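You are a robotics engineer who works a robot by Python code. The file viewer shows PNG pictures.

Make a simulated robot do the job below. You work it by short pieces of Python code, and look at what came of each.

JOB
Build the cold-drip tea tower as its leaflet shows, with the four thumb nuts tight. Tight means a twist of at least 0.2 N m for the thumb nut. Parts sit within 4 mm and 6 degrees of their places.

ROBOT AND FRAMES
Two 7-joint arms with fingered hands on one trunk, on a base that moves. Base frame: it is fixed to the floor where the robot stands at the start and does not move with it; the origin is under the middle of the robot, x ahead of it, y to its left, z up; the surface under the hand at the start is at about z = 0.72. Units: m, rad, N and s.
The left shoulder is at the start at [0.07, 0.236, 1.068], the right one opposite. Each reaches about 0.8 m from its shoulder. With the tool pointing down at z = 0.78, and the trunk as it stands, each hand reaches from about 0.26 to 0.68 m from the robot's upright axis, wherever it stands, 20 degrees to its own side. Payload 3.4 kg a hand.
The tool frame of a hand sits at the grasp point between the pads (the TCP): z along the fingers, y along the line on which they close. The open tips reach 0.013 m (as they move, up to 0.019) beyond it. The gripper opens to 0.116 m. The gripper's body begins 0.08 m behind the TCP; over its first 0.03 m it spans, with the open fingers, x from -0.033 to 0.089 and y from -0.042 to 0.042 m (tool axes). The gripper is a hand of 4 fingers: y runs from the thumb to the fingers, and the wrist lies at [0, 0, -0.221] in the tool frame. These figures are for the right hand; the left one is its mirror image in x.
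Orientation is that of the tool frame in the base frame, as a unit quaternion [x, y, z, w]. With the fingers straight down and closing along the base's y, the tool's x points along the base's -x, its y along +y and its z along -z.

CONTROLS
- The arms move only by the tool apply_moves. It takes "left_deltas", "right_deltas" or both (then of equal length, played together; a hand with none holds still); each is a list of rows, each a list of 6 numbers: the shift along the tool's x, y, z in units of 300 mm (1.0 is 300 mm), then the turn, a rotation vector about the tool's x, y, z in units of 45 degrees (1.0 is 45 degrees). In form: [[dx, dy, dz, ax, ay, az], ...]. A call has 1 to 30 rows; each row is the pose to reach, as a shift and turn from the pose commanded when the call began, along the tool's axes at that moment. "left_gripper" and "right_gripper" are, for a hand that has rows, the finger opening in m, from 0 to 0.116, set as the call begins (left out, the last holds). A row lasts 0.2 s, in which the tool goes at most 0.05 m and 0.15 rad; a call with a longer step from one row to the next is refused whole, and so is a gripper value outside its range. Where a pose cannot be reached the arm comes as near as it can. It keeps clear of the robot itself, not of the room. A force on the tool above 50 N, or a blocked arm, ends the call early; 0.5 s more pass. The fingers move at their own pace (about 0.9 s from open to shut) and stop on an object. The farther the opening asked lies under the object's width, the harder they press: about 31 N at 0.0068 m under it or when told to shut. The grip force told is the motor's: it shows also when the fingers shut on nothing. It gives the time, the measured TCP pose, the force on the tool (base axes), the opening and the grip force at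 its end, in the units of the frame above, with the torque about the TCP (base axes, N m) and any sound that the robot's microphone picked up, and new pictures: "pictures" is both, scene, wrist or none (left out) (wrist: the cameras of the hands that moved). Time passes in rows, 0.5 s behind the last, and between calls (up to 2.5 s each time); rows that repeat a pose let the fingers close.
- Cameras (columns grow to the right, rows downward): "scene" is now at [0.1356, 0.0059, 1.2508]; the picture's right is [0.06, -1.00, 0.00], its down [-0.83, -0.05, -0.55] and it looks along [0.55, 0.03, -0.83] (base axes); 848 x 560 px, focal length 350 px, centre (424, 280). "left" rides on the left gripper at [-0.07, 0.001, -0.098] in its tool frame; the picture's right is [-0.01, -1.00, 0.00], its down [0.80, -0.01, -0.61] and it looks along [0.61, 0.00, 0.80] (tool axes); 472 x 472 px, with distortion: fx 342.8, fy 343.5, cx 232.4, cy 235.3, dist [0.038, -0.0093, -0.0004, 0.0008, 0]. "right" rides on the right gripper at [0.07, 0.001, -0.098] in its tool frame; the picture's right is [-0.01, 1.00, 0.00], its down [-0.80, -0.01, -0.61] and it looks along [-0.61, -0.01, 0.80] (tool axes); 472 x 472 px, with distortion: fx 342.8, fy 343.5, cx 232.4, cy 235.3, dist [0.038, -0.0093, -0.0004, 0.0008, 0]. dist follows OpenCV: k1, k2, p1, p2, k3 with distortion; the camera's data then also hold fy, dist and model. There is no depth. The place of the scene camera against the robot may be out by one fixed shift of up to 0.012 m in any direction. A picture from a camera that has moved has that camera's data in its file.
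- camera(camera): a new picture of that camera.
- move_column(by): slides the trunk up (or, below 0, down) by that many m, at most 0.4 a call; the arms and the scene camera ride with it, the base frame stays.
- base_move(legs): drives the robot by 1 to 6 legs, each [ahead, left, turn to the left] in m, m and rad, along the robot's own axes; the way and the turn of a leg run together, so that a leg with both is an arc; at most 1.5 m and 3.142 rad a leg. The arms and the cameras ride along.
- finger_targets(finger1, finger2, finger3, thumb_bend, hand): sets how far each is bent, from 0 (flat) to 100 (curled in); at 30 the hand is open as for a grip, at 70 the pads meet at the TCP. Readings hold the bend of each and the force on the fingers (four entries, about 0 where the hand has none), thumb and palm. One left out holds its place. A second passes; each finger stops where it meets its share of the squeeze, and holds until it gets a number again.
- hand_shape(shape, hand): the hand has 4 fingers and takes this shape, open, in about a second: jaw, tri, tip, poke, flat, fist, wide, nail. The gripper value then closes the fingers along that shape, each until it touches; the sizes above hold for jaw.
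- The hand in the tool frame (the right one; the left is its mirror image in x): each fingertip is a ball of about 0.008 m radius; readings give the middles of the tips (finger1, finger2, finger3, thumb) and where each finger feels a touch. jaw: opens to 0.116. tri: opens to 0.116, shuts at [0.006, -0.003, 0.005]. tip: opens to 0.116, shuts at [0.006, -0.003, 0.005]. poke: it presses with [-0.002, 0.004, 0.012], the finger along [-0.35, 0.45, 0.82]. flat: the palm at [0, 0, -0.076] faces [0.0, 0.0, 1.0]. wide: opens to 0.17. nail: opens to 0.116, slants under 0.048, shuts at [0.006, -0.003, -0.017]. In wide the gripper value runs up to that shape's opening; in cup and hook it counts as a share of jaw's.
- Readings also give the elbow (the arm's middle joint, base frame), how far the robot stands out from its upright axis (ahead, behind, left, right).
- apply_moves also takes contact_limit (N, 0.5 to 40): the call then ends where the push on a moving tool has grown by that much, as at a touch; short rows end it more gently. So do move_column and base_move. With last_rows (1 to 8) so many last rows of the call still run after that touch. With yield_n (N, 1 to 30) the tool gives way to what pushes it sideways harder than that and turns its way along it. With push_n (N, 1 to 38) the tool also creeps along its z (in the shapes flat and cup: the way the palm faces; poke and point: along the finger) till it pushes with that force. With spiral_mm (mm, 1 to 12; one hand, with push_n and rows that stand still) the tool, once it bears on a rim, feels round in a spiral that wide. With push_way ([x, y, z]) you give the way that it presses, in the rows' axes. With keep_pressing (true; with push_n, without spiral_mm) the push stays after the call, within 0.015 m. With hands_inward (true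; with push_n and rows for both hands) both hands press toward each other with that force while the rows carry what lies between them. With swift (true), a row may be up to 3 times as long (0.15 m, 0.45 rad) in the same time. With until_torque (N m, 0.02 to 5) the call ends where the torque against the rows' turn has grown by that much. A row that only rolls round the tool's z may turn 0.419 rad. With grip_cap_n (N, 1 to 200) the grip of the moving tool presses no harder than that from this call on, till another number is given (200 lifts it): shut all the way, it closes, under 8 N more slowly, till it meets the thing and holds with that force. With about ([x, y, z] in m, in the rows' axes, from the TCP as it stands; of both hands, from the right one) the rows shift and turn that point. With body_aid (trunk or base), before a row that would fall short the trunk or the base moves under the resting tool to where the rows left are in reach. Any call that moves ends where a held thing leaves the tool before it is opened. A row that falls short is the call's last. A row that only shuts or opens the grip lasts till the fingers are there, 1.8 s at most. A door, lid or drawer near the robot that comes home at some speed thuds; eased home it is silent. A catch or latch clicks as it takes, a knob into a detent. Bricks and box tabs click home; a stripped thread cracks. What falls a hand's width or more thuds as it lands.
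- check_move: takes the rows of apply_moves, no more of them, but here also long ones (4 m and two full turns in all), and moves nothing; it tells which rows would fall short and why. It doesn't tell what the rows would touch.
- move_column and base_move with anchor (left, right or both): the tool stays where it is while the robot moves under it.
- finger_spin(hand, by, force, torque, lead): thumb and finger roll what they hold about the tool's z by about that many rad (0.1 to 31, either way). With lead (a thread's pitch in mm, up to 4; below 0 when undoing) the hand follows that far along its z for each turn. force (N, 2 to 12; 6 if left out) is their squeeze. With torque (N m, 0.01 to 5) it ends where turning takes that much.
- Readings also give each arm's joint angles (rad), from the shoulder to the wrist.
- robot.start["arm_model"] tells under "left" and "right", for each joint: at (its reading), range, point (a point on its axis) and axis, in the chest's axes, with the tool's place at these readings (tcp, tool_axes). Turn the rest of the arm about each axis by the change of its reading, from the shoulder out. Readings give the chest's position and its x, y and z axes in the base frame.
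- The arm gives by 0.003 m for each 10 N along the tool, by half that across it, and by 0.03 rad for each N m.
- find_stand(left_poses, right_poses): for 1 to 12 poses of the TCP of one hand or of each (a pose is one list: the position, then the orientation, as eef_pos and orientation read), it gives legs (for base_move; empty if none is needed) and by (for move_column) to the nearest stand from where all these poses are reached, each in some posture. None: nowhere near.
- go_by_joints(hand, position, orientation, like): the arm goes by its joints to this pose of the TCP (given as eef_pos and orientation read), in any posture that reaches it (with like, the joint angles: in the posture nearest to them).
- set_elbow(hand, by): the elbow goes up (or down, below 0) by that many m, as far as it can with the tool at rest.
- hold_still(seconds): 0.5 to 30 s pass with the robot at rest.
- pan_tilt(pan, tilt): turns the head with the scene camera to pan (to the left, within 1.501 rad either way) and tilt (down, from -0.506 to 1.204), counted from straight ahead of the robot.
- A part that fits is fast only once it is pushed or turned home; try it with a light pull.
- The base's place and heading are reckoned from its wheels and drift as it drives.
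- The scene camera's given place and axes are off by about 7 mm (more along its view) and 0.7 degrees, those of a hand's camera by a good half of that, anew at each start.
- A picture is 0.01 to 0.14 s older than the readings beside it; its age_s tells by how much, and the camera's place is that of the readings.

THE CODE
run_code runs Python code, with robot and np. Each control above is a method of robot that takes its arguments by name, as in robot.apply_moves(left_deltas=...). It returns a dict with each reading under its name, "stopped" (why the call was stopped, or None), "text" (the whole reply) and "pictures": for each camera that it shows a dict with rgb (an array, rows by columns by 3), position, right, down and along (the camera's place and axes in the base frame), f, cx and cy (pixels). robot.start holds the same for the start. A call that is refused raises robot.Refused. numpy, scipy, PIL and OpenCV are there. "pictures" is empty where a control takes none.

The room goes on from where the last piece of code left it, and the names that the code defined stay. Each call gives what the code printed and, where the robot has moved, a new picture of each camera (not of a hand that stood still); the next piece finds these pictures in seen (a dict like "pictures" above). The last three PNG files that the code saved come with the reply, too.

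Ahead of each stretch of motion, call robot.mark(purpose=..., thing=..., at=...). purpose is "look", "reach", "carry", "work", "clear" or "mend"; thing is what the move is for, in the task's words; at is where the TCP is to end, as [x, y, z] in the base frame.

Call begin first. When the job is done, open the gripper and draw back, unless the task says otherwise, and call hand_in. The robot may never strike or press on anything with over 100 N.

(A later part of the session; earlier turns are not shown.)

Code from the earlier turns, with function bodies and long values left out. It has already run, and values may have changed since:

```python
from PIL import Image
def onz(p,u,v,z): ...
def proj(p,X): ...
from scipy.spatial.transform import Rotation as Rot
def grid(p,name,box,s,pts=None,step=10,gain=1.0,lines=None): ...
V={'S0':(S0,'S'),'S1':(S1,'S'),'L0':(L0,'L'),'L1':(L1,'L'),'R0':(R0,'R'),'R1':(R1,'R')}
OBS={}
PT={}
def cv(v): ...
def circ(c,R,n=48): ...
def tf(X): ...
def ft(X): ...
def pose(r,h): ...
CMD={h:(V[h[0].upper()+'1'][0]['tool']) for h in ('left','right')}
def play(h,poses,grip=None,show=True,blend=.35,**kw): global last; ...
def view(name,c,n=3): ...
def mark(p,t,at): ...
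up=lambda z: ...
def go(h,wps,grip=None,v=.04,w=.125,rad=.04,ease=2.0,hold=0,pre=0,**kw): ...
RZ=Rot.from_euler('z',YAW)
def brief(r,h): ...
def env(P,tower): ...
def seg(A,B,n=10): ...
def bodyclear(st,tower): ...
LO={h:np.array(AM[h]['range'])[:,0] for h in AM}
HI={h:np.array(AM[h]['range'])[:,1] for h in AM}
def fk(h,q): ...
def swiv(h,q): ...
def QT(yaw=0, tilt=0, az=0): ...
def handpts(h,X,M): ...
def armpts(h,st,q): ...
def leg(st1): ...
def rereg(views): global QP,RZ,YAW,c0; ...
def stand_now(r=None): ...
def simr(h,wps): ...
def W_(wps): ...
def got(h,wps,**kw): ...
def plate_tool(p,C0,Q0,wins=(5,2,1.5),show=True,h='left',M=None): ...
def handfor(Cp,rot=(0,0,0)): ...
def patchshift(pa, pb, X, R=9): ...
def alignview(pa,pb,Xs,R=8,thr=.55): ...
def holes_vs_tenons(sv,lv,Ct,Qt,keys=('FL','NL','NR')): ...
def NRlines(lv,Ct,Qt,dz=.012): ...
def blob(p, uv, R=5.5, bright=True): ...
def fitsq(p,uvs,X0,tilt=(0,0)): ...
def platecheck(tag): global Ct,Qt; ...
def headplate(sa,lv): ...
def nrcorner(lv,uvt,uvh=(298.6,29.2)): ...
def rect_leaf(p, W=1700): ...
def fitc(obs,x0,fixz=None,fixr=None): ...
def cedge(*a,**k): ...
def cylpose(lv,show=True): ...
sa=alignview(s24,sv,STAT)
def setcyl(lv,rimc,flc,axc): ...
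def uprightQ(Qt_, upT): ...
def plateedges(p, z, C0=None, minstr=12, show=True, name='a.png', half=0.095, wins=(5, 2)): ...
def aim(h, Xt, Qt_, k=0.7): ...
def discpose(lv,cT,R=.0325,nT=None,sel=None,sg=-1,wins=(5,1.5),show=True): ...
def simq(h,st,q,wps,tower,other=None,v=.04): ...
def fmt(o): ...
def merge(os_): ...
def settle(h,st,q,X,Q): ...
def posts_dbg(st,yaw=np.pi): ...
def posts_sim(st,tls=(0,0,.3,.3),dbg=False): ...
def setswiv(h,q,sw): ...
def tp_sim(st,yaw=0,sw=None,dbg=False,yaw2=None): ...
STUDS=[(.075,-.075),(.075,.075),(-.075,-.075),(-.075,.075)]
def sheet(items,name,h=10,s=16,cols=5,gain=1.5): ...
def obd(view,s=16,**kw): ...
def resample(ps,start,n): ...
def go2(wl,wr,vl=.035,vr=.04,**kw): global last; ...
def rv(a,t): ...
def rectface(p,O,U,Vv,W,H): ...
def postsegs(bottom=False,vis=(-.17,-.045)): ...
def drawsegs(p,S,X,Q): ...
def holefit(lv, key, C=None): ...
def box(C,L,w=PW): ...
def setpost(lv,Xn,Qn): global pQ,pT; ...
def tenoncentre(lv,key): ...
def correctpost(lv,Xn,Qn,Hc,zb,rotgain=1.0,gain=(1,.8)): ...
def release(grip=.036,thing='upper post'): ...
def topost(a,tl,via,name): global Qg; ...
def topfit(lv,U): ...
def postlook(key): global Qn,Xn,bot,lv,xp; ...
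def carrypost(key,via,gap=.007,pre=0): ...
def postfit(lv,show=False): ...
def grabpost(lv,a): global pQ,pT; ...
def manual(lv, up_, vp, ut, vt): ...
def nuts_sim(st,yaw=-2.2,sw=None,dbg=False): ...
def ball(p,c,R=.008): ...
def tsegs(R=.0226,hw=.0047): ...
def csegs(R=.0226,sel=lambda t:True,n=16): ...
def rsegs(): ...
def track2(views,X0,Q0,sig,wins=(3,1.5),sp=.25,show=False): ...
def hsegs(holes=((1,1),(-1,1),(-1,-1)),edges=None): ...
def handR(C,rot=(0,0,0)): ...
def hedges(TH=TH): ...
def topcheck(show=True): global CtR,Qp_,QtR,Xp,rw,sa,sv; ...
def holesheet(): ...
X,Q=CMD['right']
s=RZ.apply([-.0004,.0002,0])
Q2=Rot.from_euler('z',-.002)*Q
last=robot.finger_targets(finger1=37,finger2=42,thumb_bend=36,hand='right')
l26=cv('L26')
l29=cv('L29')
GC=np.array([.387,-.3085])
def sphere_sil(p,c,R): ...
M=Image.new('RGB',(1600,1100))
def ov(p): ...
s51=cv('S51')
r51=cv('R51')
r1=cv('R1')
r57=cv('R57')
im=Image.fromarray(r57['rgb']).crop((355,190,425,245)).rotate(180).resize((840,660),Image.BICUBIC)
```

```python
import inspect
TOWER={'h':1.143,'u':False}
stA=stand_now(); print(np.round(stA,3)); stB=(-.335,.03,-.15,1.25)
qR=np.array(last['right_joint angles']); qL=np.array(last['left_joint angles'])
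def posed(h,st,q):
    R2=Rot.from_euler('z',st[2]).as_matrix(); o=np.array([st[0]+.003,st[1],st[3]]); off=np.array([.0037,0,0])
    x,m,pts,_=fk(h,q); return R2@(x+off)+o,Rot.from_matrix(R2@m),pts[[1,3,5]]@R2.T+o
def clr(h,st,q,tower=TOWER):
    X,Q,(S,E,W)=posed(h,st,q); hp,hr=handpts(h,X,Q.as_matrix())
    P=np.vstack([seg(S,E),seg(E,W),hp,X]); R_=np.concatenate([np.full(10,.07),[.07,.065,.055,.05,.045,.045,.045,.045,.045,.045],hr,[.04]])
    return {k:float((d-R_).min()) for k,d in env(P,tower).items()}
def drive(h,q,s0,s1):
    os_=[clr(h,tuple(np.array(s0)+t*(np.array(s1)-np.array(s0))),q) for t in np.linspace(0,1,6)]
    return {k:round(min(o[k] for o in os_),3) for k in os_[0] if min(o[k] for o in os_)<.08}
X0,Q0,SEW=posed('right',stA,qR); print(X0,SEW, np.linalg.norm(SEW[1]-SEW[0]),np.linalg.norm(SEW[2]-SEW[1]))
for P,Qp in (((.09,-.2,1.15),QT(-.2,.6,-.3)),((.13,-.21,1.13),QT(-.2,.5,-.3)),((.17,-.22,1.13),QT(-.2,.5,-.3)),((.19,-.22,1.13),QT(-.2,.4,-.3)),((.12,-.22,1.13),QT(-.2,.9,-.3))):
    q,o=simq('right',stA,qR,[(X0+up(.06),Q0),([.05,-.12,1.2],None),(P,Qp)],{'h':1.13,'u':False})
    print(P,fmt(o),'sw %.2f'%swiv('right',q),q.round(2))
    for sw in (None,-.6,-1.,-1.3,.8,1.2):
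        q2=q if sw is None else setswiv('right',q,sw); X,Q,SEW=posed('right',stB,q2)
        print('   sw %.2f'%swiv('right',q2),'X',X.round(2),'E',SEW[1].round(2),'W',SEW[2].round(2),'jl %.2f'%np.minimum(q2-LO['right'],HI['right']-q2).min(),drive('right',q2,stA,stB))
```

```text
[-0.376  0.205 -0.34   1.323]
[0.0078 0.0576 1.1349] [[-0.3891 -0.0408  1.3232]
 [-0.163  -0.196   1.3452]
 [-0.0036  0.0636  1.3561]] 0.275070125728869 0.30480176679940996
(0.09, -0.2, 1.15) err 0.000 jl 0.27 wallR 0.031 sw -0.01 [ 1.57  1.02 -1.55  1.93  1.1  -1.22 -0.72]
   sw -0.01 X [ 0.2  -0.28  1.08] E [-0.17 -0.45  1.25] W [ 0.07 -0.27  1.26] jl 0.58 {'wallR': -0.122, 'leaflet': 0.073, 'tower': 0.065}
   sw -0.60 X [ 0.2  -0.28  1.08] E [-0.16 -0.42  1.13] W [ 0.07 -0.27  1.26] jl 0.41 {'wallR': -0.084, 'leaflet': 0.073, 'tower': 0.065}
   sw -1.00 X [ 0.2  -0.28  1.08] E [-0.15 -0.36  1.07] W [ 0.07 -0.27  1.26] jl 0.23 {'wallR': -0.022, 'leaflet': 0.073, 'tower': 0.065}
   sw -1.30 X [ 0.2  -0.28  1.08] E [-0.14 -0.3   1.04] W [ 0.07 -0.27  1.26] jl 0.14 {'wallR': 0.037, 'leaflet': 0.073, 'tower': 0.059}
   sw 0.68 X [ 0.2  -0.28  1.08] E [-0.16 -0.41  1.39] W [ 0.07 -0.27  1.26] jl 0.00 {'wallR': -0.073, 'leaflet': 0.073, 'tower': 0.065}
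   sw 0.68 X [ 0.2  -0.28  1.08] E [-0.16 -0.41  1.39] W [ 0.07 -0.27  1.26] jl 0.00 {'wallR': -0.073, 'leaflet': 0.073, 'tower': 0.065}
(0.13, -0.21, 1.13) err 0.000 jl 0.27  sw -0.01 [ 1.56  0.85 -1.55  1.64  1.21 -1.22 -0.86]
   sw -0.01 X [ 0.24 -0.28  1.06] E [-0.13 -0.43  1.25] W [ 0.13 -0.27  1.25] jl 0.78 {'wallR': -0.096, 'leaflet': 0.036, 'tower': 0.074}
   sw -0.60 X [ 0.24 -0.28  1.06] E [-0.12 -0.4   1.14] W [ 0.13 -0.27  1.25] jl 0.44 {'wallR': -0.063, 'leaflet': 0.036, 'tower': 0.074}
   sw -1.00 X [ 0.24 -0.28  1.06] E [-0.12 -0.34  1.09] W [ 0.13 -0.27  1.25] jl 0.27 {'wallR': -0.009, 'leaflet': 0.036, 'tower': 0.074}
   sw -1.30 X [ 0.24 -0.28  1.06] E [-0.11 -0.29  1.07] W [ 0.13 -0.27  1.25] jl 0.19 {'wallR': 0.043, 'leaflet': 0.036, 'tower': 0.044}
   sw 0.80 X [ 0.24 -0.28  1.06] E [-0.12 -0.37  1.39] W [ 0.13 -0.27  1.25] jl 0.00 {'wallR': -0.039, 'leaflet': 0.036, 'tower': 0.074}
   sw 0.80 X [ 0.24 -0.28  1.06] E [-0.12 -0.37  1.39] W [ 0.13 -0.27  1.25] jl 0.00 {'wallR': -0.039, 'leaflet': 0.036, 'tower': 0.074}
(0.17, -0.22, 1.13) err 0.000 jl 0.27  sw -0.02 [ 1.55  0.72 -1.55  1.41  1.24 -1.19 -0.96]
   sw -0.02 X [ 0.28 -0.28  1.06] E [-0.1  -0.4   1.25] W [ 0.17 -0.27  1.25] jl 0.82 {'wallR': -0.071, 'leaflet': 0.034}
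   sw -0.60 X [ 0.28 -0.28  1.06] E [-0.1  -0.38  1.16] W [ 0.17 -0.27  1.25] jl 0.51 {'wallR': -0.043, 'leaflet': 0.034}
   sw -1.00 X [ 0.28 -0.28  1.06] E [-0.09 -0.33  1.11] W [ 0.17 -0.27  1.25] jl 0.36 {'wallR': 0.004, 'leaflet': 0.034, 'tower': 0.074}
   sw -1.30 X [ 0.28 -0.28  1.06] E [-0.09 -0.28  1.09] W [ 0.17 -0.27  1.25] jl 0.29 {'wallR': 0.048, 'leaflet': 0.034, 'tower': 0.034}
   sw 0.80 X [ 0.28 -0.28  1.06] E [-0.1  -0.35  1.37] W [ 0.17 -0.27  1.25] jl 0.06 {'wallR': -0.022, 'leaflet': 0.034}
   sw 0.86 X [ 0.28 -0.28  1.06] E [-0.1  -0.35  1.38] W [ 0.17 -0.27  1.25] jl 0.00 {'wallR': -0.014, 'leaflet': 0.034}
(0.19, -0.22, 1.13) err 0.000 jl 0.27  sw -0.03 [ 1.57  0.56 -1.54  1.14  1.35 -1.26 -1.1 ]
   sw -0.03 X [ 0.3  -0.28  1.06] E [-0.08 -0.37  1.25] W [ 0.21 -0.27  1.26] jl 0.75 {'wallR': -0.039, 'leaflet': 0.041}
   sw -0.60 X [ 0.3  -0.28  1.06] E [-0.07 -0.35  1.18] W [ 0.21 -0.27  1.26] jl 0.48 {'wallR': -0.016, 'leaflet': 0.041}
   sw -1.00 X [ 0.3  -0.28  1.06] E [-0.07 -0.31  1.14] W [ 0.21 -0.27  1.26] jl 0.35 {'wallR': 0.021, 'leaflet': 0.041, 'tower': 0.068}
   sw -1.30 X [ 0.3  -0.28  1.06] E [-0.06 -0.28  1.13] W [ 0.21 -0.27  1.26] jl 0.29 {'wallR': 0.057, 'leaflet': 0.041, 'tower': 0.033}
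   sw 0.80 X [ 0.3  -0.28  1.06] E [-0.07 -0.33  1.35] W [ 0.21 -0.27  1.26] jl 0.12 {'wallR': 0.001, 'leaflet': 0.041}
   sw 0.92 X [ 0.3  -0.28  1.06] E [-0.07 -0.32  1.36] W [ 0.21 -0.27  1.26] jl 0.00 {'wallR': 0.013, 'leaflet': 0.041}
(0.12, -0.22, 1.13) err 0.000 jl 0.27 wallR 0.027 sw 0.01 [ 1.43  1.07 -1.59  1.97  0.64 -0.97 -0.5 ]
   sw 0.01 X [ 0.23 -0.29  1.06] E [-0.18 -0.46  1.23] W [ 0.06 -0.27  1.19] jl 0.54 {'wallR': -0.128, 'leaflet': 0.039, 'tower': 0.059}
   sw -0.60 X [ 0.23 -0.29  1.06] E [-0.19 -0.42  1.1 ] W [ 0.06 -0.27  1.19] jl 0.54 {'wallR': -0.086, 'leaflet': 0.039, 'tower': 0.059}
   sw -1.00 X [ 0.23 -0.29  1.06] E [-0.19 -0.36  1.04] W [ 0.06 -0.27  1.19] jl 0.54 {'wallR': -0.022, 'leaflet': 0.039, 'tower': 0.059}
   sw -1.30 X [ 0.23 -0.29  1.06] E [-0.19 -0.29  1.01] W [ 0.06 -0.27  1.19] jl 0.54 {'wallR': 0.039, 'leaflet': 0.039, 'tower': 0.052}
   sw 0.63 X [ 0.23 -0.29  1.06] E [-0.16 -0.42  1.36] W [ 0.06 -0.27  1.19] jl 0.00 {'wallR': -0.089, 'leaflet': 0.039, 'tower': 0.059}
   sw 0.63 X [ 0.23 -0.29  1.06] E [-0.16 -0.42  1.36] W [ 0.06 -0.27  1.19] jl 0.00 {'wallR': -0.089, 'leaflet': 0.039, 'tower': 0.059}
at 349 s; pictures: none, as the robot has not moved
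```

```python
def sweepclr(st,q):
    X,Q,(S,E,W)=posed('right',st,q); hp,hr=handpts('right',X,Q.as_matrix())
    P=np.vstack([seg(S,E),seg(E,W),hp,X]); R_=np.concatenate([np.full(10,.07),[.07,.065,.055,.05,.045,.045,.045,.045,.045,.045],hr,[.04]]); m=9
    for s in((.074,-.076),(-.076,-.076)):
        dr=np.linalg.norm(P[:,:2]-s,axis=1)-.10; dz=np.abs(P[:,2]-1.27)-.07
        m=min(m,(np.hypot(np.maximum(dr,0),np.maximum(dz,0))-R_).min())
    return m
res=[]
for a in(.06,.09,.12,.15):
  for b in(-.2,-.22):
    for z in(1.06,1.1,1.14):
      for tl in(.5,.8):
        P=(a,b,z); Qp=QT(-.25,tl,-.3)
        q,o=simq('right',stA,qR,[(X0+up(.06),Q0),([.05,-.16,1.2],QT(-.1,.3,-.3)),(P,Qp)],{'h':1.13,'u':False},v=.06)
        for sw in(-1.3,-1.45):
            q2=setswiv('right',q,sw); d=drive('right',q2,stA,stB); d['sweep']=round(sweepclr(stB,q2),3); d['wallA']=round(o['wallR'],3)
            res.append((min(d.values()),P,tl,round(swiv('right',q2),2),round(np.minimum(q2-LO['right'],HI['right']-q2).min(),2),d))
res.sort(key=lambda r:-r[0])
for r_ in res[:12]: print(r_)
```

```text
(0.043, (0.12, -0.2, 1.14), 0.5, np.float64(-1.29), np.float64(0.14), {'wallR': 0.043, 'leaflet': 0.049, 'tower': 0.046, 'sweep': np.float64(0.045), 'wallA': np.float64(0.044)})
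(0.041, (0.15, -0.22, 1.14), 0.5, np.float64(-1.29), np.float64(0.22), {'wallR': 0.041, 'leaflet': 0.042, 'tower': 0.043, 'sweep': np.float64(0.05), 'wallA': np.float64(0.045)})
(np.float64(0.037), (0.15, -0.22, 1.14), 0.8, np.float64(-1.3), np.float64(0.49), {'wallR': 0.041, 'leaflet': 0.042, 'tower': 0.047, 'sweep': np.float64(0.051), 'wallA': np.float64(0.037)})
(np.float64(0.036), (0.09, -0.2, 1.1), 0.5, np.float64(-1.3), np.float64(0.18), {'wallR': 0.041, 'leaflet': 0.037, 'tower': 0.048, 'sweep': np.float64(0.048), 'wallA': np.float64(0.036)})
(np.float64(0.035), (0.09, -0.2, 1.14), 0.5, np.float64(-1.29), np.float64(0.08), {'wallR': 0.037, 'leaflet': 0.065, 'tower': 0.056, 'sweep': np.float64(0.048), 'wallA': np.float64(0.035)})
(np.float64(0.035), (0.09, -0.2, 1.14), 0.5, np.float64(-1.44), np.float64(0.05), {'wallR': 0.067, 'leaflet': 0.065, 'tower': 0.037, 'sweep': np.float64(0.047), 'wallA': np.float64(0.035)})
(0.035, (0.12, -0.22, 1.14), 0.5, np.float64(-1.29), np.float64(0.16), {'wallR': 0.035, 'leaflet': 0.048, 'tower': 0.054, 'sweep': np.float64(0.059), 'wallA': np.float64(0.042)})
(0.034, (0.09, -0.2, 1.1), 0.5, np.float64(-1.45), np.float64(0.16), {'wallR': 0.072, 'leaflet': 0.037, 'tower': 0.034, 'sweep': np.float64(0.047), 'wallA': np.float64(0.036)})
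(0.034, (0.15, -0.2, 1.14), 0.5, np.float64(-1.3), np.float64(0.2), {'wallR': 0.051, 'leaflet': 0.042, 'tower': 0.034, 'sweep': np.float64(0.043), 'wallA': np.float64(0.046)})
(np.float64(0.033), (0.09, -0.22, 1.1), 0.5, np.float64(-1.3), np.float64(0.19), {'wallR': 0.034, 'leaflet': 0.034, 'tower': 0.058, 'sweep': np.float64(0.068), 'wallA': np.float64(0.033)})
(np.float64(0.033), (0.09, -0.22, 1.1), 0.5, np.float64(-1.45), np.float64(0.17), {'wallR': 0.052, 'leaflet': 0.034, 'tower': 0.042, 'sweep': np.float64(0.064), 'wallA': np.float64(0.033)})
(np.float64(0.033), (0.09, -0.22, 1.14), 0.5, np.float64(-1.45), np.float64(0.07), {'wallR': 0.052, 'leaflet': 0.062, 'tower': 0.044, 'sweep': np.float64(0.056), 'wallA': np.float64(0.033)})
at 349 s; pictures: none, as the robot has not moved
```

```python
CMD['right']=pose(last,'right'); X,Q=CMD['right']
mark('clear','top plate',ft([.135,-.21,1.145]))
r=go('right',[(X+up(.065),Q)],v=.025,ease=1.5)
r=got('right',[([.06,-.13,1.205],QT(-.05,.3,-.3)),([.135,-.21,1.145],QT(-.25,.65,-.3))],grip=.03,rad=.05)
q=np.array(last['right_joint angles']); print('sw',swiv('right',q))
q2=setswiv('right',q,-1.3); print(posed('right',stand_now(),q)[2].round(3),posed('right',stand_now(),q2)[2].round(3),drive('right',q2,stand_now(),stB))
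```

```text
right t 350.5 tab [0.0071 0.0588 1.1965] lean [ 0.028 -0.023] yaw 0.213 F [0.5, 0.6, 0.1] T [0.04, 0.01, 0.01] gap 0.0974 ff [0.0, 0.0, 0.1, 0.0, 0.1, 0.0]
   q [1.74, 0.354, -1.463, 1.777, 1.724, -1.703, -0.686] elbow(tab) [-0.164 -0.193  1.373] chest [0.0343, 0.2564, 1.3266]
right t 353.7 tab [ 0.1352 -0.2102  1.1457] lean [ 0.579 -0.171] yaw -0.237 F [-0.3, -0.1, 0.2] T [-0.02, -0.02, -0.03] gap 0.0302 ff [0.0, 0.0, 0.0, 0.0, 0.0, 0.0]
   q [1.52, 0.915, -1.524, 1.756, 1.049, -1.14, -0.719] elbow(tab) [-0.276 -0.291  1.321] chest [0.0331, 0.2551, 1.3282]
sw -0.02980391662037324
[[-0.389 -0.042  1.328]
 [-0.277 -0.293  1.32 ]
 [ 0.003 -0.173  1.324]] [[-0.389 -0.042  1.328]
 [-0.232 -0.152  1.131]
 [ 0.003 -0.173  1.324]] {'wallR': 0.041, 'leaflet': 0.047, 'tower': 0.051}
at 354 s; pictures: scene, right
```

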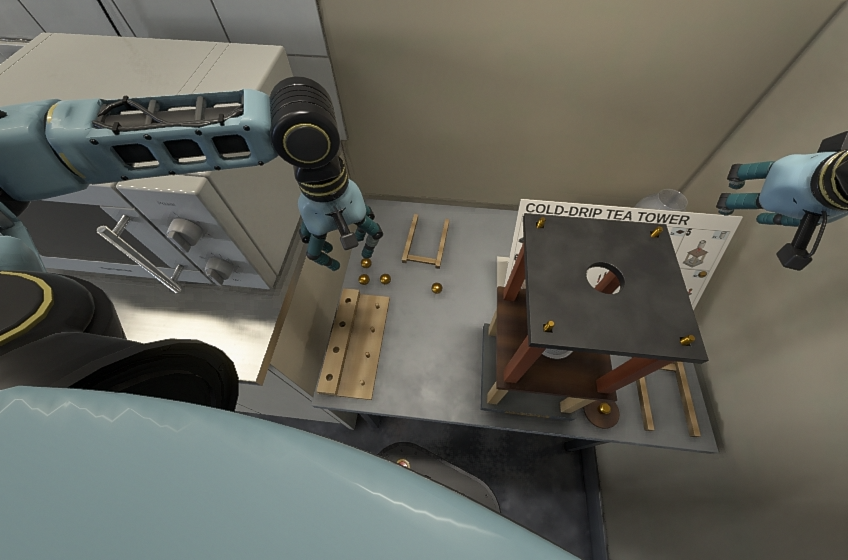

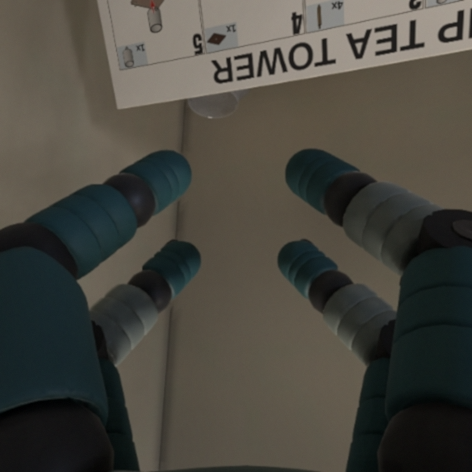

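```python
sA=view('SA_top','scene')
xp=plateedges(sA,1.130,[-.001,-.0015,0],show=False)
mark('reach','thumb nuts',ft([.135,-.21,1.145]))
last=robot.set_elbow(hand='right',by=-0.19); brief(last,'right'); CMD['right']=pose(last,'right')
q=np.array(last['right_joint angles']); print('sw',swiv('right',q),drive('right',q,stand_now(),stB),sweepclr(stB,q))
ql=np.array(last['left_joint angles']); print(drive('left',ql,stand_now(),stB),posed('left',stB,ql)[0])
print(bodyclear(stB,TOWER)); print(leg(stB[:3]))
for z in(1.24,1.26,1.28):
    o,q_=nuts_sim((*stB[:3],z)); print(z,fmt(o))
```

```text
plate [-0.0012 -0.0015  0.0047 -0.0002] good per side [9, 9, 14, 14] of 56
right t 355.7 tab [ 0.135  -0.2105  1.1455] lean [ 0.578 -0.169] yaw -0.236 F [0.1, -0.6, 0.4] T [0.0, 0.02, -0.03] gap 0.0303 ff [0.1, 0.0, 0.1, 0.0, 0.0, 0.1]
   q [0.667, 0.281, -0.237, 1.754, 0.312, -1.689, -1.372] elbow(tab) [-0.236 -0.169  1.133] chest [0.034, 0.2556, 1.325]
sw -1.2063951799336299 {'wallR': 0.022, 'leaflet': 0.049, 'tower': 0.061} 0.05167145518667267
{'micro': 0.071} [0.0681 0.2586 0.9763]
{'chest_wallF': np.float64(0.6660552773478026), 'chest_wallR': np.float64(0.2454819595293049), 'chest_counter': np.float64(0.3608622507780666), 'chest_micro': np.float64(0.40131597146997255), 'chest_table': np.float64(0.3725512249717214), 'chest_leaflet': np.float64(0.44906257173645064), 'chest_tower': np.float64(0.09875751860805856), 'legs': np.float64(0.10690540703721332), 'basewall': np.float64(0.15926861843855378), 'column': np.float64(0.28455120244214793)}
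[0.08138027913540669, -0.15943642198579283, 0.19018706888952933]
1.24 err 0.001 jl 0.04 counter 0.039 micro 0.028 tower 0.040
1.26 err 0.006 jl 0.01 counter 0.039 micro 0.034 tower 0.040
1.28 err 0.468 jl 0.00 counter 0.039 micro -0.044 tower 0.037
at 356 s; pictures: scene
```

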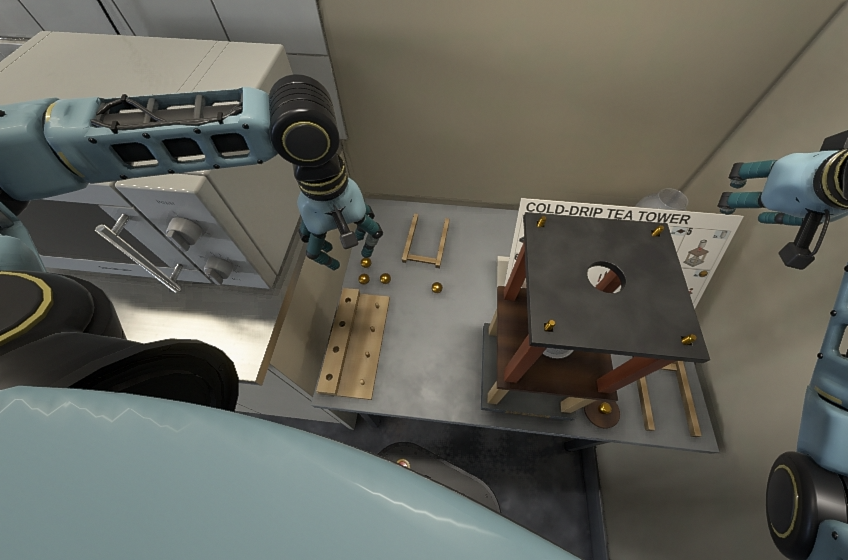

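```python
NUTS=[(.183,.2148),(.197,.347),(.19,.40),(.238,.405)]
def nsim(st,sw=None,dbg=False,yaw=-2.2,order=None):
    q=np.array(last['left_joint angles']); outs=[]; Qq=QT(yaw)
    if sw is not None: q=setswiv('left',q,sw)
    oth=armpts('right',st,np.array(last['right_joint angles']))
    for n_,s_ in zip(NUTS,order or STUDS):
        g=np.array([*n_,.735]); t=np.array([*s_,1.143])
        for nm,w in(('pick',[([.17,.24,.98],Qq),(g+up(.06),Qq),(g,Qq)]),('put',[(g+up(.05),Qq),([.14,.2,1.18],Qq),(t+up(.04),Qq),(t,Qq),(t+up(.035),Qq),([.12,.18,1.175],Qq)])):
            q,o=simq('left',st,q,w,{'h':1.131,'u':False},v=.06,other=oth); outs.append(o)
            if dbg: print(nm,fmt(o),q.round(2),'sw %.2f'%swiv('left',q))
    return merge(outs)
for b in(.03,.045):
  for z in(1.235,1.255):
    for sw in(None,.3,.5):
        print(b,z,sw,fmt(nsim((-.335,b,-.15,z),sw)))
nsim((-.335,.04,-.15,1.25),None,True)
```

```text
0.03 1.235 None err 0.000 jl 0.06 counter 0.039 micro 0.026 tower 0.034
0.03 1.235 0.3 err 0.000 jl 0.03 counter 0.039 micro 0.034 tower 0.034
0.03 1.235 0.5 err 0.000 jl 0.03 counter 0.039 micro 0.034 tower 0.034
0.03 1.255 None err 0.001 jl 0.03 counter 0.039 micro 0.030 tower 0.034
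0.03 1.255 0.3 err 0.004 jl 0.01 counter 0.039 micro 0.041 tower 0.034
0.03 1.255 0.5 err 0.004 jl 0.01 counter 0.039 micro 0.041 tower 0.034
0.045 1.235 None err 0.000 jl 0.06 counter 0.039 micro 0.016 tower 0.034
0.045 1.235 0.3 err 0.000 jl 0.02 counter 0.039 micro 0.026 tower 0.034
0.045 1.235 0.5 err 0.000 jl 0.02 counter 0.039 micro 0.026 tower 0.034
0.045 1.255 None err 0.001 jl 0.03 counter 0.039 micro 0.021 tower 0.034
0.045 1.255 0.3 err 0.002 jl 0.03 counter 0.039 micro 0.031 tower 0.034
0.045 1.255 0.5 err 0.002 jl 0.02 counter 0.039 micro 0.031 tower 0.034
pick err 0.000 jl 0.45 micro 0.032 [ 0.87  0.67 -1.44  1.21  1.14 -1.1   0.14] sw -0.08
put err 0.000 jl 0.02 micro 0.032 tower 0.034 [ 1.62  0.89 -1.17  1.89  1.75 -1.97  0.56] sw -0.22
pick err 0.000 jl 0.13 micro 0.030 [ 0.9   0.86 -1.5   1.09  1.37 -0.99 -0.2 ] sw 0.15
put err 0.000 jl 0.03 micro 0.029 [ 1.62  0.89 -1.17  1.89  1.75 -1.98  0.56] sw -0.22
pick err 0.000 jl 0.13 counter 0.044 micro 0.026 [ 0.88  0.94 -1.48  1.05  1.44 -0.96 -0.35] sw 0.22
put err 0.000 jl 0.02 micro 0.025 [ 1.61  0.89 -1.15  1.89  1.75 -1.98  0.57] sw -0.23
pick err 0.000 jl 0.13 counter 0.039 micro 0.026 [ 0.92  0.69 -1.4   0.59  1.5  -1.02 -0.6 ] sw 0.10
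put err 0.001 jl 0.02 counter 0.045 micro 0.023 [ 1.61  0.89 -1.15  1.89  1.74 -1.99  0.57] sw -0.23
at 356 s; pictures: none, as the robot has not moved
```

```python
stB=(-.335,.032,-.15,1.245)
mark('reach','thumb nuts',ft([.068,.259,.975]))
last=robot.base_move(legs=[leg(stB[:3])]); print(last['stopped']); brief(last,'right'); print(np.round(stand_now(),3))
if not last['stopped']:
    last=robot.move_column(by=float(stB[3]-stand_now()[3])); brief(last,'right'); brief(last,'left'); print(np.round(stand_now(),3))
for h in('left','right'): CMD[h]=pose(last,h)
```

```text
None
right t 357.7 tab [ 0.2444 -0.2813  1.1444] lean [ 0.6   -0.059] yaw -0.050 F [0.4, -0.4, -0.4] T [-0.02, 0.04, 0.01] gap 0.0303 ff [0.0, 0.0, 0.0, 0.0, 0.1, 0.0]
   q [0.67, 0.279, -0.241, 1.752, 0.311, -1.689, -1.37] elbow(tab) [-0.131 -0.31   1.137] chest [0.0509, 0.0785, 1.3261]
[-0.335  0.031 -0.154  1.326]
right t 359.4 tab [ 0.2426 -0.2802  1.065 ] lean [ 0.6   -0.058] yaw -0.046 F [0.1, 0.4, -0.7] T [0.04, 0.0, 0.01] gap 0.0303 ff [0.1, 0.1, 0.0, 0.0, 0.0, 0.0]
   q [0.67, 0.281, -0.241, 1.752, 0.311, -1.689, -1.368] elbow(tab) [-0.125 -0.308  1.053] chest [0.05, 0.0799, 1.2451]
left t 359.4 tab [0.0652 0.2623 0.9702] lean [-0.004 -0.006] yaw -2.412 F [0.1, -0.3, 0.2] T [0.03, 0.0, -0.01] gap 0.036 ff [0.0, 0.0, 0.0, 0.1, 0.0, 0.0]
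   q [1.121, 1.389, -1.29, 2.26, 1.41, -1.491, 0.176] elbow(tab) [-0.119  0.505  1.221] chest [0.05, 0.0799, 1.2451]
[-0.336  0.032 -0.153  1.245]
at 359 s; pictures: scene, right, left
```

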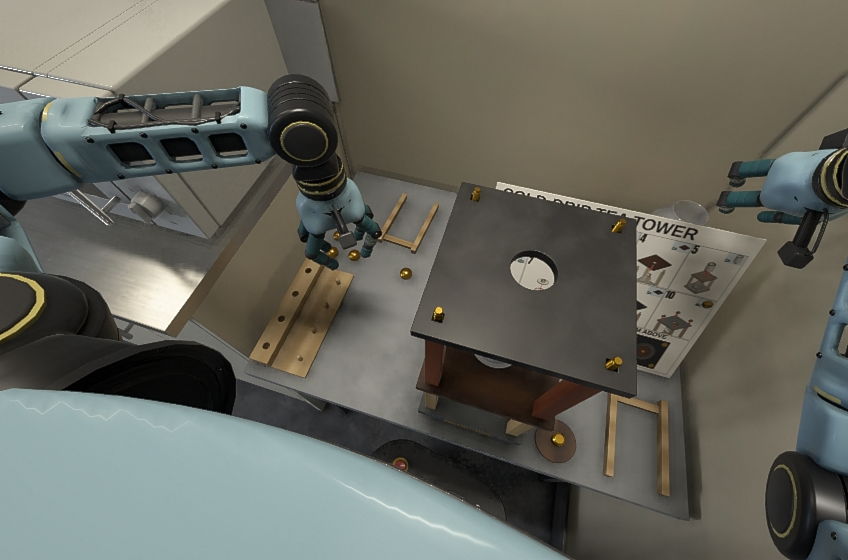

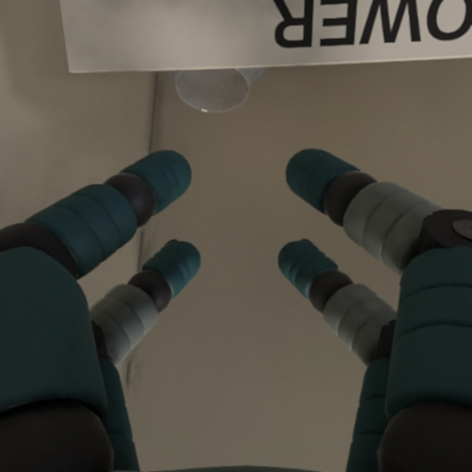

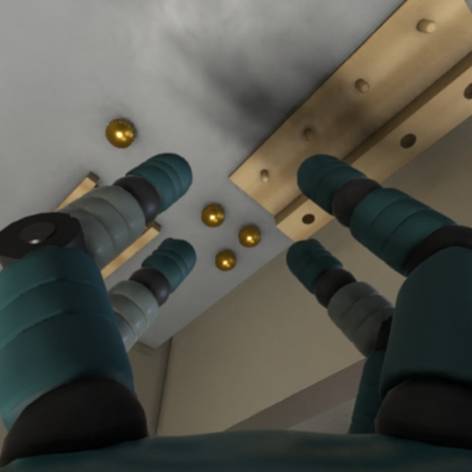

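```python
sB=view('SB','scene'); lB=view('LB','left')
print({k:tf(PT[k]).round(4) for k in('lk','lfTL','lfTR','n1','n2','n4')})
xp=plateedges(sB,1.130,[-.001,-.0015,0],name='b.png',wins=(9,4,2))
sheet([(sB,k) for k in('lk','lfTL','lfTR','n2','n4')],'a.png')
```

```text
{'lk': array([-0.0695, -0.1549,  0.7565]), 'lfTL': array([0.2631, 0.0621, 0.9847]), 'lfTR': array([ 0.2635, -0.3594,  0.9841]), 'n1': array([0.2384, 0.4053, 0.7321]), 'n2': array([0.1967, 0.3473, 0.7307]), 'n4': array([0.183 , 0.2148, 0.7345])}
plate [-0.0031  0.     -0.0004 -0.    ] good per side [13, 14, 14, 2] of 56
at 359 s; pictures: b.png, t.png, a.png
```

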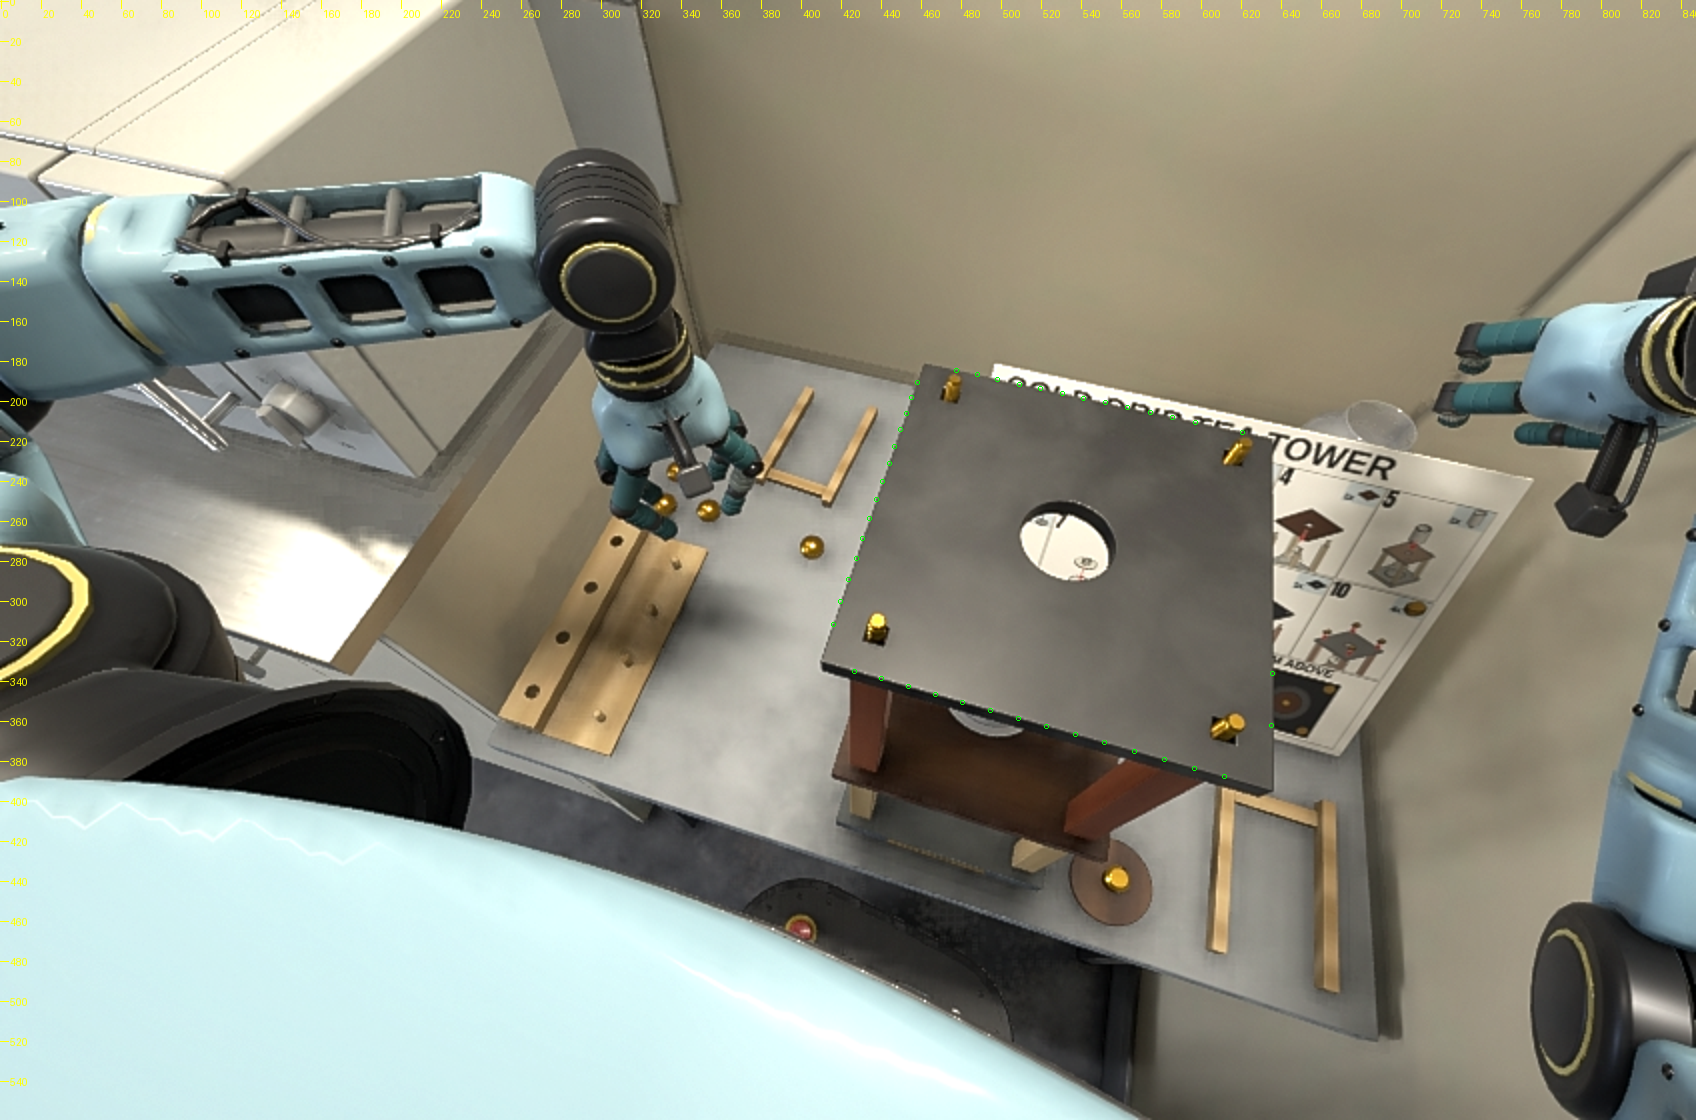

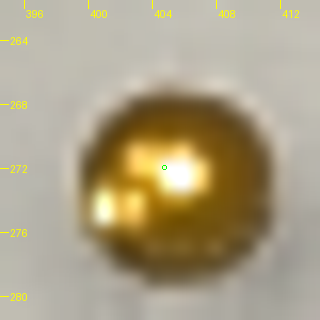

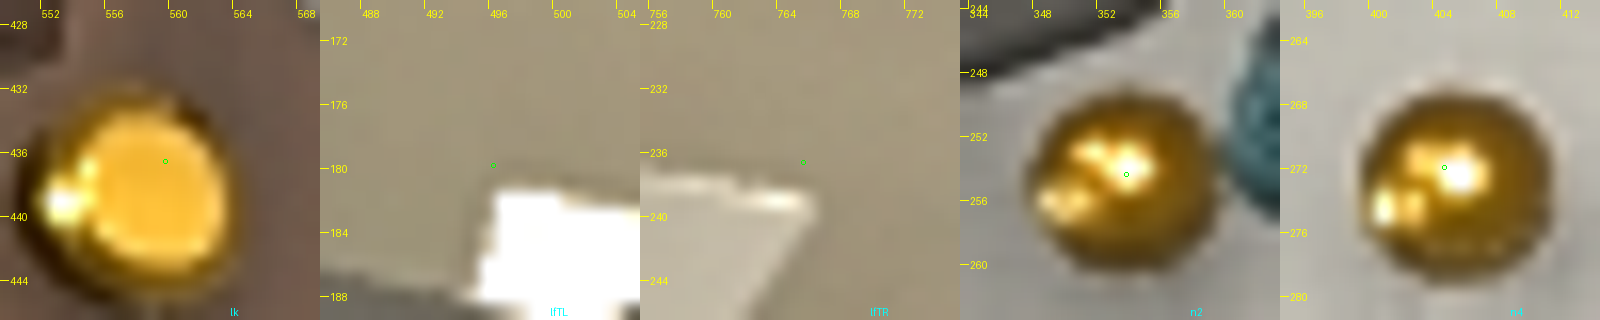

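```python
OBS[('SB','lk')]=np.array([559.2,438.3]); OBS[('SB','lfTL')]=np.array([496.3,181.2]); OBS[('SB','lfTR')]=np.array([766.7,239.1])
obd('SB',n2=(0,6),n4=(10,10))
for k in('lk','lfTL','lfTR','n2','n4'): print(k,proj(cv('SB'),PT[k])[0].round(1),OBS[('SB',k)].round(1))
rereg(['SB','LB'])
sB=cv('SB'); lB=cv('LB'); xp=plateedges(sB,1.130,[-.001,-.0015,0],show=False)
SP0={'FL':(.0735,.0738),'FR':(.0735,-.0758),'NL':(-.0763,.0736),'NR':(-.0767,-.0762)}
sheet([(sB,ft([*v,1.143])) for v in SP0.values()]+[(cv('SA_top'),ft([*v,1.143])) for v in SP0.values()],'a.png',h=14,s=14,cols=4,gain=1.3)
```

```text
lk [559.8 436.6] [559.2 438.3]
lfTL [496.3 179.9] [496.3 181.2]
lfTR [765.7 236.7] [766.7 239.1]
n2 [353.9 254.4] [353.9 254.8]
n4 [404.8 272. ] [405.4 272.6]
drift [-0.0026  0.0008 -0.0047] res [-0.   0.2  0.2 -0.3  0.1 -0.1  0.   0.  -0.7 -0. ]
plate [-0.0004 -0.0004  0.0043 -0.    ] good per side [13, 14, 14, 2] of 56
at 359 s; pictures: t.png, a.png
```

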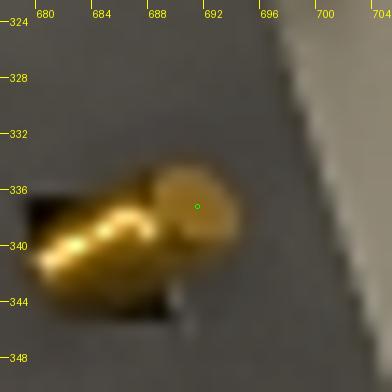

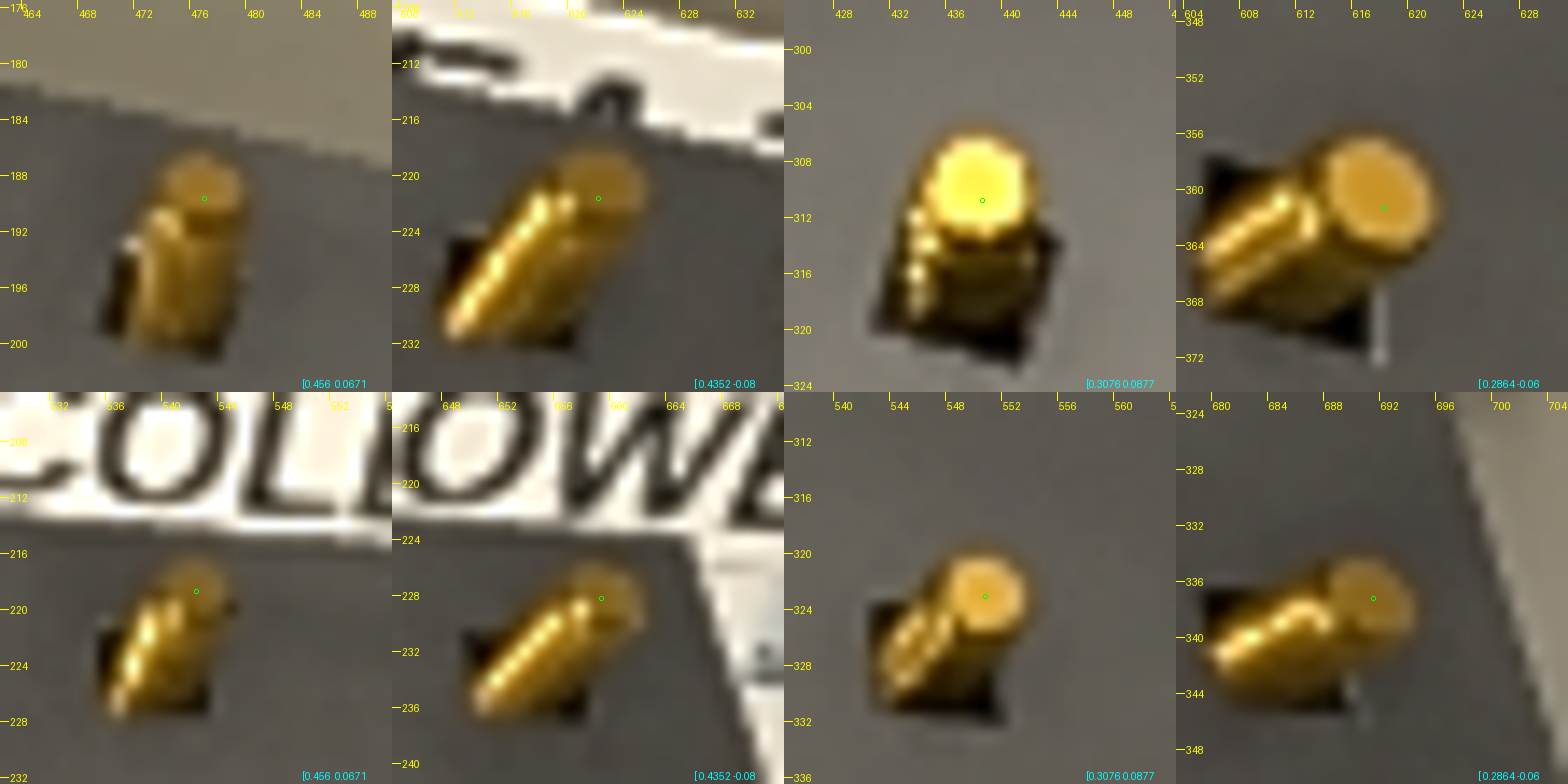

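```python
dd={'FL':(-2,-11),'FR':(5,-13),'NL':(-3,-14),'NR':(-6,-14)}
SPX={k:proj(sB,ft([*SP0[k],1.143]))[0]+np.array(dd[k])/14 for k in SP0}
ST={k:tf(onz(sB,*SPX[k],1.143)) for k in SP0}; print({k:v.round(4) for k,v in ST.items()})
print('cam',tf(sB['position']).round(3))
NP={'n4':(.183,.2148),'n2':(.1967,.3473),'n3':(.19,.40),'n1':(.2384,.4053)}
lines=[]
for k,v in NP.items():
    lines+=[proj(lB,circ(ft([*v,z]),.0138)) for z in(.722,.7345)]
grid(lB,'a.png',(90,100,280,290),7,lines=lines,gain=1.5)
print([k for k in V])
```

```text
{'FL': array([0.0746, 0.0742, 1.143 ]), 'FR': array([ 0.0749, -0.0761,  1.143 ]), 'NL': array([-0.0754,  0.074 ,  1.143 ]), 'NR': array([-0.076 , -0.0758,  1.143 ])}
cam [-0.204  0.047  1.418]
['S0', 'S1', 'L0', 'L1', 'R0', 'R1', 'L2', 'S2', 'L3', 'L4', 'L5', 'S5', 'L6', 'L7', 'L8', 'L9', 'S9', 'L10', 'L11', 'L12', 'L13', 'L14', 'L15', 'S15', 'LA', 'LB', 'LC', 'LRl3', 'LRl4', 'LR5', 'S16', 'S17', 'S18', 'S19', 'L19', 'R19', 'L20', 'S20', 'L21', 'L22', 'L23', 'L24', 'S24', 'L25', 'S25', 'LP', 'SP', 'L26', 'S26', 'L27', 'L28', 'L29', 'S29', 'L30', 'S30', 'L31', 'L32', 'L33', 'S33', 'L34', 'L35', 'S35', 'L36', 'S36', 'L37', 'L38', 'S38', 'L39', 'L40', 'S40', 'L41', 'L42', 'L43', 'S43', 'L44', 'S44', 'L45', 'S45', 'L46', 'L47', 'S47', 'L48', 'L49', 'L50', 'S51', 'L51', 'R51', 'L52', 'S52', 'R52', 'L53', 'L54', 'L55', 'S55', 'L56', 'L57', 'S57', 'R57', 'L58', 'L59', 'L60', 'S60', 'LT', 'L61', 'L62', 'R63', 'S63', 'L63', 'R64', 'R65', 'S65', 'R66', 'S66', 'RP', 'SA_top', 'SB']
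at 359 s; pictures: a.png
```

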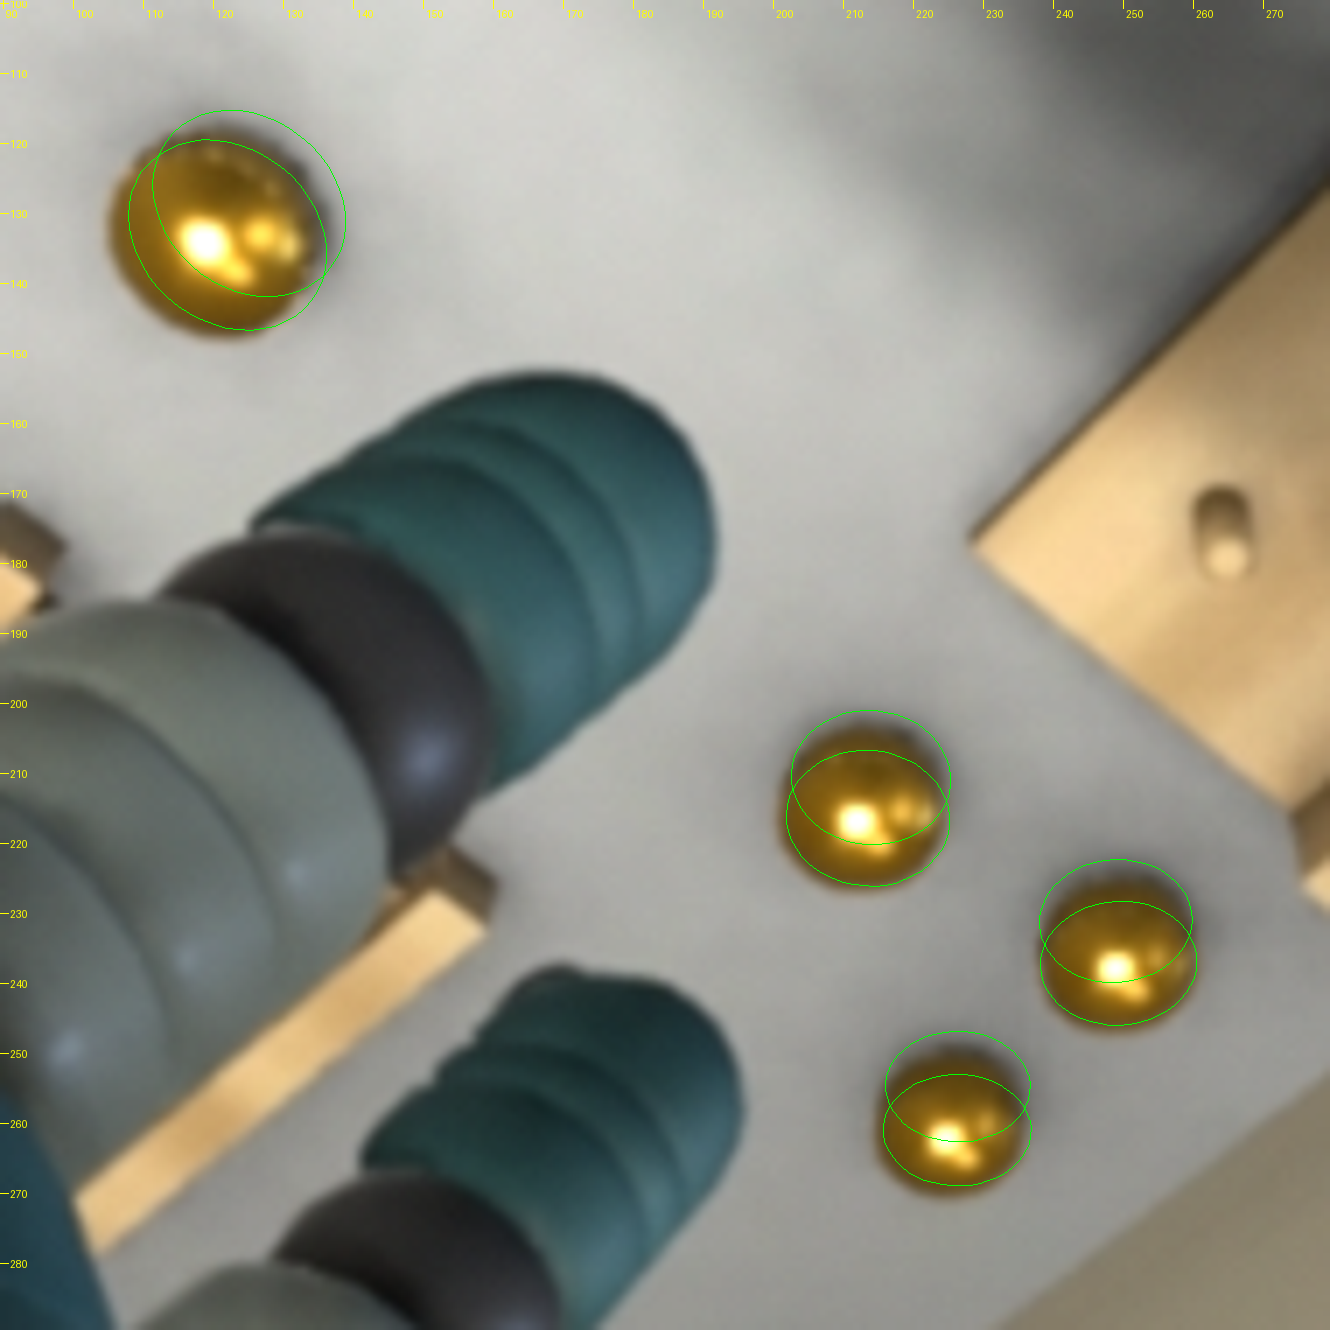

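```python
st=stand_now(); q0=np.array(last['left_joint angles'])
for nm,P in [(k,[*v,.736]) for k,v in NP.items()]+[(k,v+up(.012)) for k,v in ST.items()]:
    w=[([.15,.24,.98],QT(-2.4)),(P,QT(-2.4))] if nm[0]=='n' else [([.12,.2,1.17],QT(-2.4)),(P,QT(-2.4))]
    q,o=simq('left',st,q0,w,{'h':1.0,'u':False}); q2,o2=simq('left',st,q,[(P,QT(-2.0))],{'h':1.0,'u':False})
    print(nm,q.round(2),'dq for +0.4 yaw',(q2-q).round(2))
```

```text
n4 [ 0.89  0.7  -1.46  1.25  1.16 -1.1  -0.06] dq for +0.4 yaw [-0.03 -0.    0.04 -0.   -0.02 -0.02  0.39]
n2 [ 0.86  0.89 -1.42  1.12  1.34 -1.02 -0.42] dq for +0.4 yaw [-0.01 -0.    0.02 -0.   -0.01 -0.01  0.4 ]
n3 [ 0.84  0.96 -1.41  1.06  1.42 -0.98 -0.57] dq for +0.4 yaw [-0.01 -0.    0.01 -0.   -0.01 -0.    0.4 ]
n1 [ 0.91  0.71 -1.35  0.62  1.47 -1.04 -0.81] dq for +0.4 yaw [-0.   -0.    0.01 -0.   -0.   -0.    0.4 ]
FL [ 1.65  0.64 -1.24  1.95  1.78 -1.9   0.67] dq for +0.4 yaw [ 0.02  0.01 -0.02 -0.    0.01  0.02  0.4 ]
FR [ 1.72  0.11 -1.33  1.49  1.7  -1.84  0.73] dq for +0.4 yaw [ 0.01  0.   -0.01 -0.    0.01  0.01  0.4 ]
NL [ 1.7   0.59 -1.14  2.39  2.02 -1.82  1.2 ] dq for +0.4 yaw [ 0.06  0.02 -0.05 -0.    0.02  0.04  0.38]
NR [ 1.76  0.05 -1.29  1.9   1.85 -1.78  1.23] dq for +0.4 yaw [ 0.04  0.01 -0.03  0.    0.03  0.03  0.39]
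at 359 s; pictures: none, as the robot has not moved
```

```python
YN=-1.0
g=np.array([.184,.214,.7355])
w=[([.15,.245,.89],QT(-1.6)),(g+up(.045),QT(YN))]
simr('left',w)
mark('reach','thumb nut',ft(g))
r=got('left',w,grip=.026,w=.14)
lv=view('N1','left')
lines=[proj(lv,circ(ft([*g[:2],z]),.0138)) for z in(.722,.7345)]
u,v=proj(lv,ft([*g[:2],.73]))[0]; grid(lv,'a.png',(int(u)-70,int(v)-60,int(u)+70,int(v)+70),8,lines=lines,gain=1.6)
```

```text
sim err 0.000 jl 0.31 sw -0.11 E [-0.03  0.4   1.12] q [ 0.9   0.78 -1.38  1.4   1.15 -1.22  1.37] {'micro': 0.041}
left t 362.4 tab [0.1818 0.2105 0.7789] lean [-0.004 -0.   ] yaw -1.004 F [-0.1, -1.2, 0.0] T [-0.01, -0.02, 0.02] gap 0.0264 ff [0.0, 0.0, 0.0, 0.1, 0.0, 0.0]
   q [0.895, 0.77, -1.356, 1.403, 1.134, -1.234, 1.37] elbow(tab) [-0.036  0.396  1.111] chest [0.0502, 0.08, 1.2453]
at 362 s; pictures: scene, left, a.png
```

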